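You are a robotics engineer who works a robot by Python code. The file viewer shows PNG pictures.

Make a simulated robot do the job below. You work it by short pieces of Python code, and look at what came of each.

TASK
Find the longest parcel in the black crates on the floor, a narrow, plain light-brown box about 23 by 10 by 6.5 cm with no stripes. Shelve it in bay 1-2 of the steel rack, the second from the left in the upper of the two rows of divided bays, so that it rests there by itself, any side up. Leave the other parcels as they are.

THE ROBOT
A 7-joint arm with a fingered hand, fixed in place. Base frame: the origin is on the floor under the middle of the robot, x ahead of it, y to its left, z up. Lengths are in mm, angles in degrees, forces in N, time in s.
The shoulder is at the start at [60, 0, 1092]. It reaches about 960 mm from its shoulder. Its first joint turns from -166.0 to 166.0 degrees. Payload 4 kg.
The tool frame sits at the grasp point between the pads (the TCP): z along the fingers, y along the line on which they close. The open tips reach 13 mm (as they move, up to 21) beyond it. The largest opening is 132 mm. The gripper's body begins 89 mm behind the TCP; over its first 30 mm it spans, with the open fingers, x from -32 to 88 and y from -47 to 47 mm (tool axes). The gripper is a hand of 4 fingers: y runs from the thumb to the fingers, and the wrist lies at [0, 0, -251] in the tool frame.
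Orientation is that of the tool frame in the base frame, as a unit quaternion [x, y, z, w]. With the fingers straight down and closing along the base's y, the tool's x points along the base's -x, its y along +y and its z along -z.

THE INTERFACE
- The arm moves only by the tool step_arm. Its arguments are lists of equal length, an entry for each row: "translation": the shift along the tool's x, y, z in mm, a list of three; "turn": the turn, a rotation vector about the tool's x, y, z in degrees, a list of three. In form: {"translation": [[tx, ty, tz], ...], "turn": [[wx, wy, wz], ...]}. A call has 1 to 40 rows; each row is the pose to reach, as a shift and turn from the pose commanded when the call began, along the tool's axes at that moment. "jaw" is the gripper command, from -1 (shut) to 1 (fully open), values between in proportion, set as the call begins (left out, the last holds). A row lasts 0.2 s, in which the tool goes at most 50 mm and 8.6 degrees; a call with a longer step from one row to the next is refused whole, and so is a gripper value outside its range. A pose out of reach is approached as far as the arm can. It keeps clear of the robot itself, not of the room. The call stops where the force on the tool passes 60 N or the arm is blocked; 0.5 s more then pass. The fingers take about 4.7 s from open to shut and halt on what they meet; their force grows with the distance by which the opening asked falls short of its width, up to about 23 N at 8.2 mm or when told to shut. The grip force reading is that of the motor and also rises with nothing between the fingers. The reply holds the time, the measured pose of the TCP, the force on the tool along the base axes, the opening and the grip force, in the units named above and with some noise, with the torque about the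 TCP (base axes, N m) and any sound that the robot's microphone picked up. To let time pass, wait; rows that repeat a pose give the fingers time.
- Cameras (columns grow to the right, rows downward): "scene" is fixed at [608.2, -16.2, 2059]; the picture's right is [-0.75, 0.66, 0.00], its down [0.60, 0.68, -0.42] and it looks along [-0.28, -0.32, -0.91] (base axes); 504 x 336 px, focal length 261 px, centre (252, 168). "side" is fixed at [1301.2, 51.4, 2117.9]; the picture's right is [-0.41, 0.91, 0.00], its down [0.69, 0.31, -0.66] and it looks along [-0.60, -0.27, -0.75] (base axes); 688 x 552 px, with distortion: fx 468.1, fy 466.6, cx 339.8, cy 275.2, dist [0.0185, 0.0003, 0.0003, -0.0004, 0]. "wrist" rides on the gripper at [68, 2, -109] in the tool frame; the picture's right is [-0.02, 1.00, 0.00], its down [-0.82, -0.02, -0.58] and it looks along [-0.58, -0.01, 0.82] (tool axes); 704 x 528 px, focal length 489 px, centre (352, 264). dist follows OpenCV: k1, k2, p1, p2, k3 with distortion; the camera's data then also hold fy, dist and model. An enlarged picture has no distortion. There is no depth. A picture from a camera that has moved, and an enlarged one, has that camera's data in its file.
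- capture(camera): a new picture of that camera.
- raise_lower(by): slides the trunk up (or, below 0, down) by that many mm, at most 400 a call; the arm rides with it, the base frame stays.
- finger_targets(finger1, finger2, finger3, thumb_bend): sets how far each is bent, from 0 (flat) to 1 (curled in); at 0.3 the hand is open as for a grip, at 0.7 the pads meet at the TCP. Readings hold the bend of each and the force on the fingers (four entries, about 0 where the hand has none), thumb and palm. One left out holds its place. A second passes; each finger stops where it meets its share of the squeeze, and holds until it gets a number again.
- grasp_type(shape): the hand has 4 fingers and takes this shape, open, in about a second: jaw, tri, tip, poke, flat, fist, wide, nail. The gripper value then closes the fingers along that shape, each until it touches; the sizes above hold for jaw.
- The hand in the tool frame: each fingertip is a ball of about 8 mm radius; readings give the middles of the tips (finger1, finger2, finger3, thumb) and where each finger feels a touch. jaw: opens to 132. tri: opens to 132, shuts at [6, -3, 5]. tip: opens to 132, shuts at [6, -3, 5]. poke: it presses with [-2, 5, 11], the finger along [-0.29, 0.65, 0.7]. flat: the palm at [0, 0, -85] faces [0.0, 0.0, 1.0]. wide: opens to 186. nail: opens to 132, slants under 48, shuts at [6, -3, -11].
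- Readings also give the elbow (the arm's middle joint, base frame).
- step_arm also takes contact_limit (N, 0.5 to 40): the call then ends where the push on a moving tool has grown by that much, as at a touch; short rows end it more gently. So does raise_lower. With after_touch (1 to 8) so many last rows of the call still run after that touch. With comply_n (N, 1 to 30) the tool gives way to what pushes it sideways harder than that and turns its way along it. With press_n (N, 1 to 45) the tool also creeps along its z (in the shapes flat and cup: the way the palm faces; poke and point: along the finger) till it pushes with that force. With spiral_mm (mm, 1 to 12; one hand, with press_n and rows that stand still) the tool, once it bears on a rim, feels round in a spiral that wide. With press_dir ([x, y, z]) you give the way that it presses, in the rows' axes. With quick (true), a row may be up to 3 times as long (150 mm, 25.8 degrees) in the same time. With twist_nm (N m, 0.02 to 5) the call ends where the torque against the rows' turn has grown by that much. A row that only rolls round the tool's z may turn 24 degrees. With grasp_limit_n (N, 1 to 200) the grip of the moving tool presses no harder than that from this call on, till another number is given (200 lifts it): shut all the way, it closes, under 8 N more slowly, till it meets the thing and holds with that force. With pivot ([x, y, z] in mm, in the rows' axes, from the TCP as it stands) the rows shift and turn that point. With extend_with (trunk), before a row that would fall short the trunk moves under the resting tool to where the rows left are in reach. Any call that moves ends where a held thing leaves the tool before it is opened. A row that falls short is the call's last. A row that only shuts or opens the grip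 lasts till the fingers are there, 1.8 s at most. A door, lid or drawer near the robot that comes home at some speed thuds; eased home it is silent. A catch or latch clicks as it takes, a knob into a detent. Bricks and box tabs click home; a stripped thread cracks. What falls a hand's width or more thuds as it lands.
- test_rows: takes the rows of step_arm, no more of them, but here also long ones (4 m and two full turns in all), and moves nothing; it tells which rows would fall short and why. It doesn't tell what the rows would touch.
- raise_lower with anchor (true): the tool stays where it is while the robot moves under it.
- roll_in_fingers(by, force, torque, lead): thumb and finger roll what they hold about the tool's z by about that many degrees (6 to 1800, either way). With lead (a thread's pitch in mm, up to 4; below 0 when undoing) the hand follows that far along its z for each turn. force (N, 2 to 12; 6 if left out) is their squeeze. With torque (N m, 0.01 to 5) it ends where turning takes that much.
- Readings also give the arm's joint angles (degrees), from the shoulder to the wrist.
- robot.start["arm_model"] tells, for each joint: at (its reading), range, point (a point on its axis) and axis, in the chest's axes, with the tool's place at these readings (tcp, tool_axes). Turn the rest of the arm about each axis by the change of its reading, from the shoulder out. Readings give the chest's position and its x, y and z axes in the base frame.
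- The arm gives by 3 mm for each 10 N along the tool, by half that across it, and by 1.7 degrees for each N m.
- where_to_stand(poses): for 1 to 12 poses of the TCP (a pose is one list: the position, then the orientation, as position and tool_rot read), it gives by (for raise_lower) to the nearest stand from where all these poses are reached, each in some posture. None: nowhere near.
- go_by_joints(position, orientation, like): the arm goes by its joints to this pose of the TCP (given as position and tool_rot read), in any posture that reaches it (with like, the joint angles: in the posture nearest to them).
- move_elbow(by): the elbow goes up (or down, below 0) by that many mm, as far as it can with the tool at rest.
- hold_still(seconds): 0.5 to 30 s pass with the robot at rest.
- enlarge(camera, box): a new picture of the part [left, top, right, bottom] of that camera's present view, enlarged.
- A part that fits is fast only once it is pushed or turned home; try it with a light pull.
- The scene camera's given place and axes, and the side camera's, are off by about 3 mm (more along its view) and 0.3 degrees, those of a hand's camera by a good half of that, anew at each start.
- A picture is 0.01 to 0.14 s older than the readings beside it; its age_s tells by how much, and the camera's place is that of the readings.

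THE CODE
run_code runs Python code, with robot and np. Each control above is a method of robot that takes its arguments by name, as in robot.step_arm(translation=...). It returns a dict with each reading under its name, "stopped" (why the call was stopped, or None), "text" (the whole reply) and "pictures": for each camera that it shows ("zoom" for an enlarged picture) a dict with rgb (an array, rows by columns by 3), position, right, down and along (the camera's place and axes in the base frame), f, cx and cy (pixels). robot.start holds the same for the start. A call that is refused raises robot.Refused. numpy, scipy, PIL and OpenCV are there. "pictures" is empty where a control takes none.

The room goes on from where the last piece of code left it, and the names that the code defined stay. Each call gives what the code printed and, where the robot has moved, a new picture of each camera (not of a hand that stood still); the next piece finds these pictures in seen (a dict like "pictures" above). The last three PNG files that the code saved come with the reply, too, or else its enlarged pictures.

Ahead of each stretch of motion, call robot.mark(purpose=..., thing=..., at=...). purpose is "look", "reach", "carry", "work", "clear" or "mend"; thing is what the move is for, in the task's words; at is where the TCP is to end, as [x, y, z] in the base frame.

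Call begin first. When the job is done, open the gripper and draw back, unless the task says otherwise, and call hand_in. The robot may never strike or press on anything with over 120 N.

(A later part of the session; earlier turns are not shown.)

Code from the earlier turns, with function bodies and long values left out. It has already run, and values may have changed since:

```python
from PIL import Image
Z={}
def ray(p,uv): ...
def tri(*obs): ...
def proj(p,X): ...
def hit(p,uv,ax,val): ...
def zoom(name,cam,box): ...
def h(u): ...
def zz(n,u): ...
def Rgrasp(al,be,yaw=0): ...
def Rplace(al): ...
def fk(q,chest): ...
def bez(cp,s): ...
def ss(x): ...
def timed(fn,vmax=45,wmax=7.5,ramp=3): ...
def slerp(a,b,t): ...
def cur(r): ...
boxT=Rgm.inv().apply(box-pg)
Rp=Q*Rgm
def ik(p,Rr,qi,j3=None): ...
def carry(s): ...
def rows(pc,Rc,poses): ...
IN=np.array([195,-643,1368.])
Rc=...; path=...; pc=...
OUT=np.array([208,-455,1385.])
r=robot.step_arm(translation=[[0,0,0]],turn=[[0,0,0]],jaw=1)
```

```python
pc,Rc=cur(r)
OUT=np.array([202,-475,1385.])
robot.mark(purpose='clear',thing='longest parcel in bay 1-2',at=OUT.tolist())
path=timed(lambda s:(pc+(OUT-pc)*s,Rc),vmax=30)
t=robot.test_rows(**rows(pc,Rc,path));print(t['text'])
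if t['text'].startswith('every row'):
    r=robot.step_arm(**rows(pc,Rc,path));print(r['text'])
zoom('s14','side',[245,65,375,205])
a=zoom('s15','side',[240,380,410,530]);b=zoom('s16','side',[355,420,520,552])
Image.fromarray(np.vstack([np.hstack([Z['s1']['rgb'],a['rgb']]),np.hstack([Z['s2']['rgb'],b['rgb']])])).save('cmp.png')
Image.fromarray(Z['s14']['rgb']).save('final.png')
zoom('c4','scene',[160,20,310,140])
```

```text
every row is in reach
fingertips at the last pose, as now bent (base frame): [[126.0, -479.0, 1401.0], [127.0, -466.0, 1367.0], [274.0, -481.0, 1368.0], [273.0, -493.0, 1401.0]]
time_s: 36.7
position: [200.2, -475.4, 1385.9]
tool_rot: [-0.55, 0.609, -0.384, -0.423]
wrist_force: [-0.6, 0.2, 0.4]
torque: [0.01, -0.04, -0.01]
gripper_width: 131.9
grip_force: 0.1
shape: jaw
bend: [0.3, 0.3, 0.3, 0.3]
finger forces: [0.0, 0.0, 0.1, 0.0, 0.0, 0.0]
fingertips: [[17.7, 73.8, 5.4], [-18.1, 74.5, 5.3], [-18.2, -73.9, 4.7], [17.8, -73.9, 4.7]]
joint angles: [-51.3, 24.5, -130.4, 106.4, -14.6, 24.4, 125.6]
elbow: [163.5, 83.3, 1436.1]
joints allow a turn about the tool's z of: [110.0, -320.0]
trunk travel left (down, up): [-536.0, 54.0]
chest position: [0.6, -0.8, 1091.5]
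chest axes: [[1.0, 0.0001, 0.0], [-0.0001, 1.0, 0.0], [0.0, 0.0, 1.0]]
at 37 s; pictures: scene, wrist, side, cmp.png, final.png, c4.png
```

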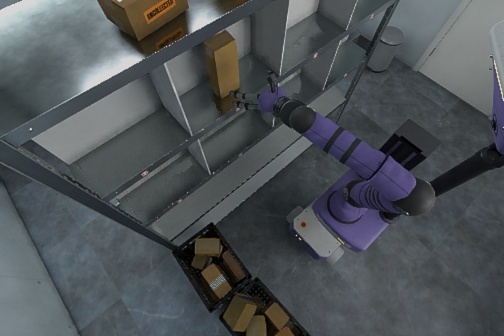

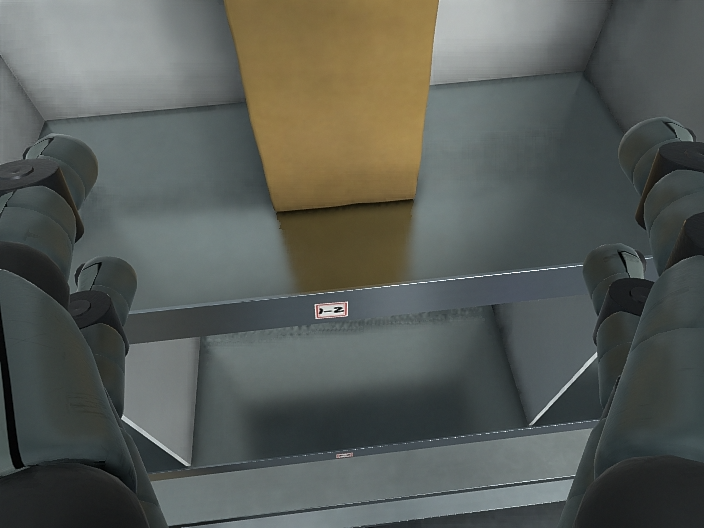

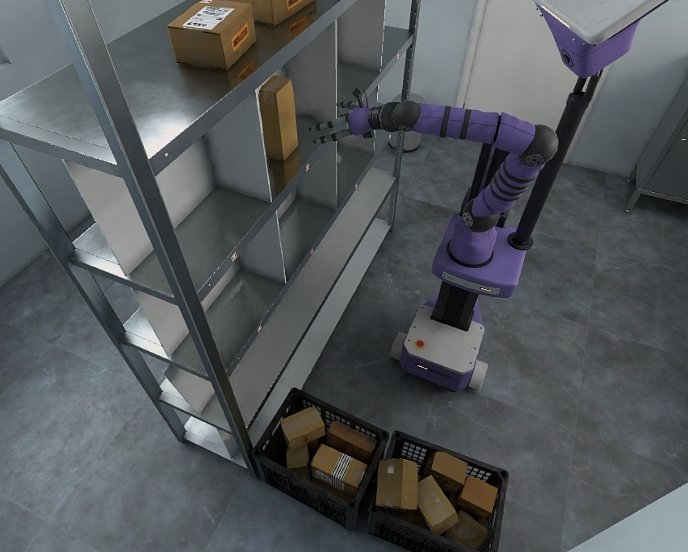

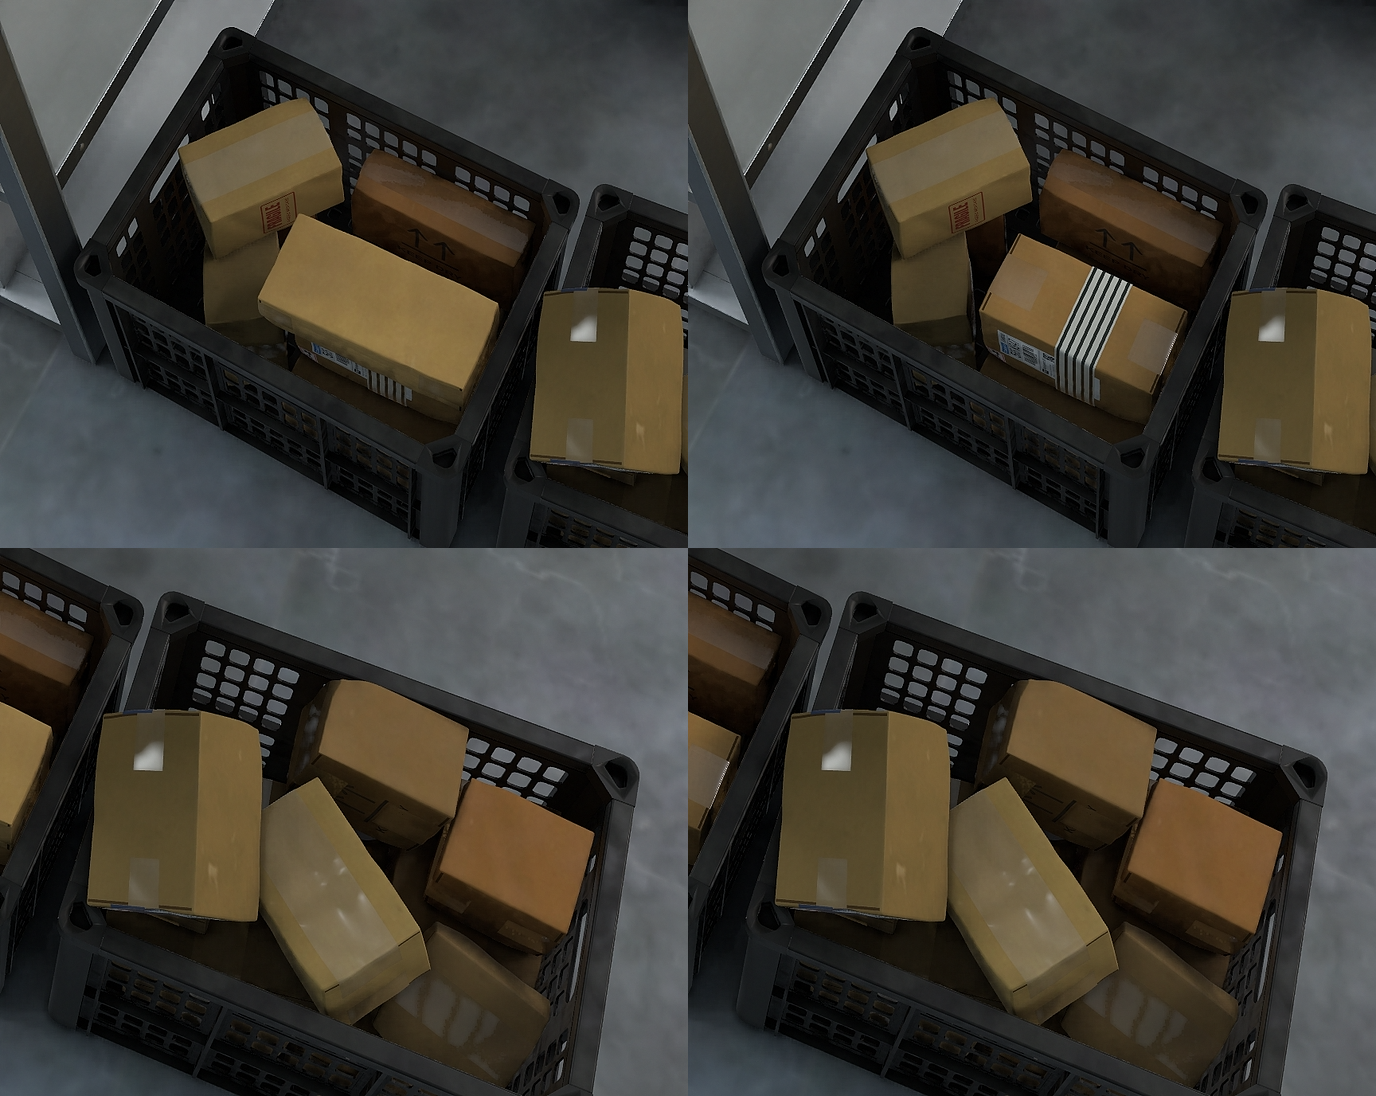

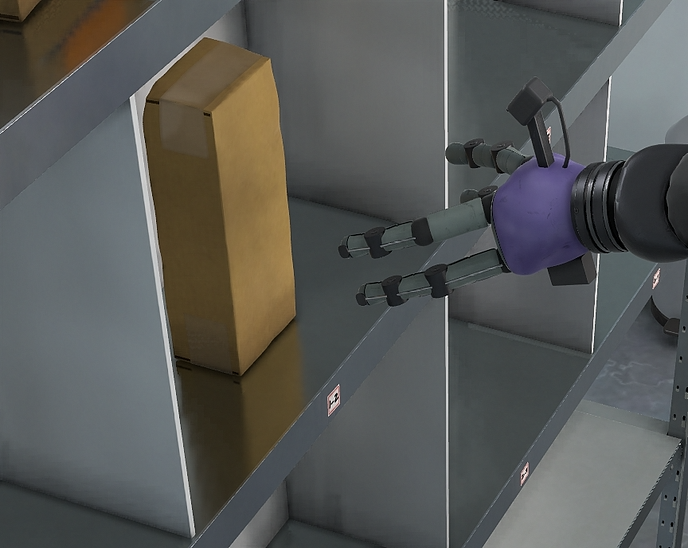

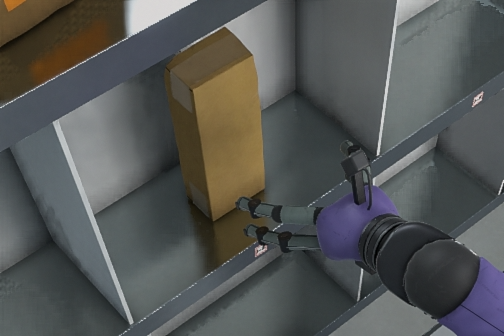

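Request:
hand_in()

```text
Handed in.
```

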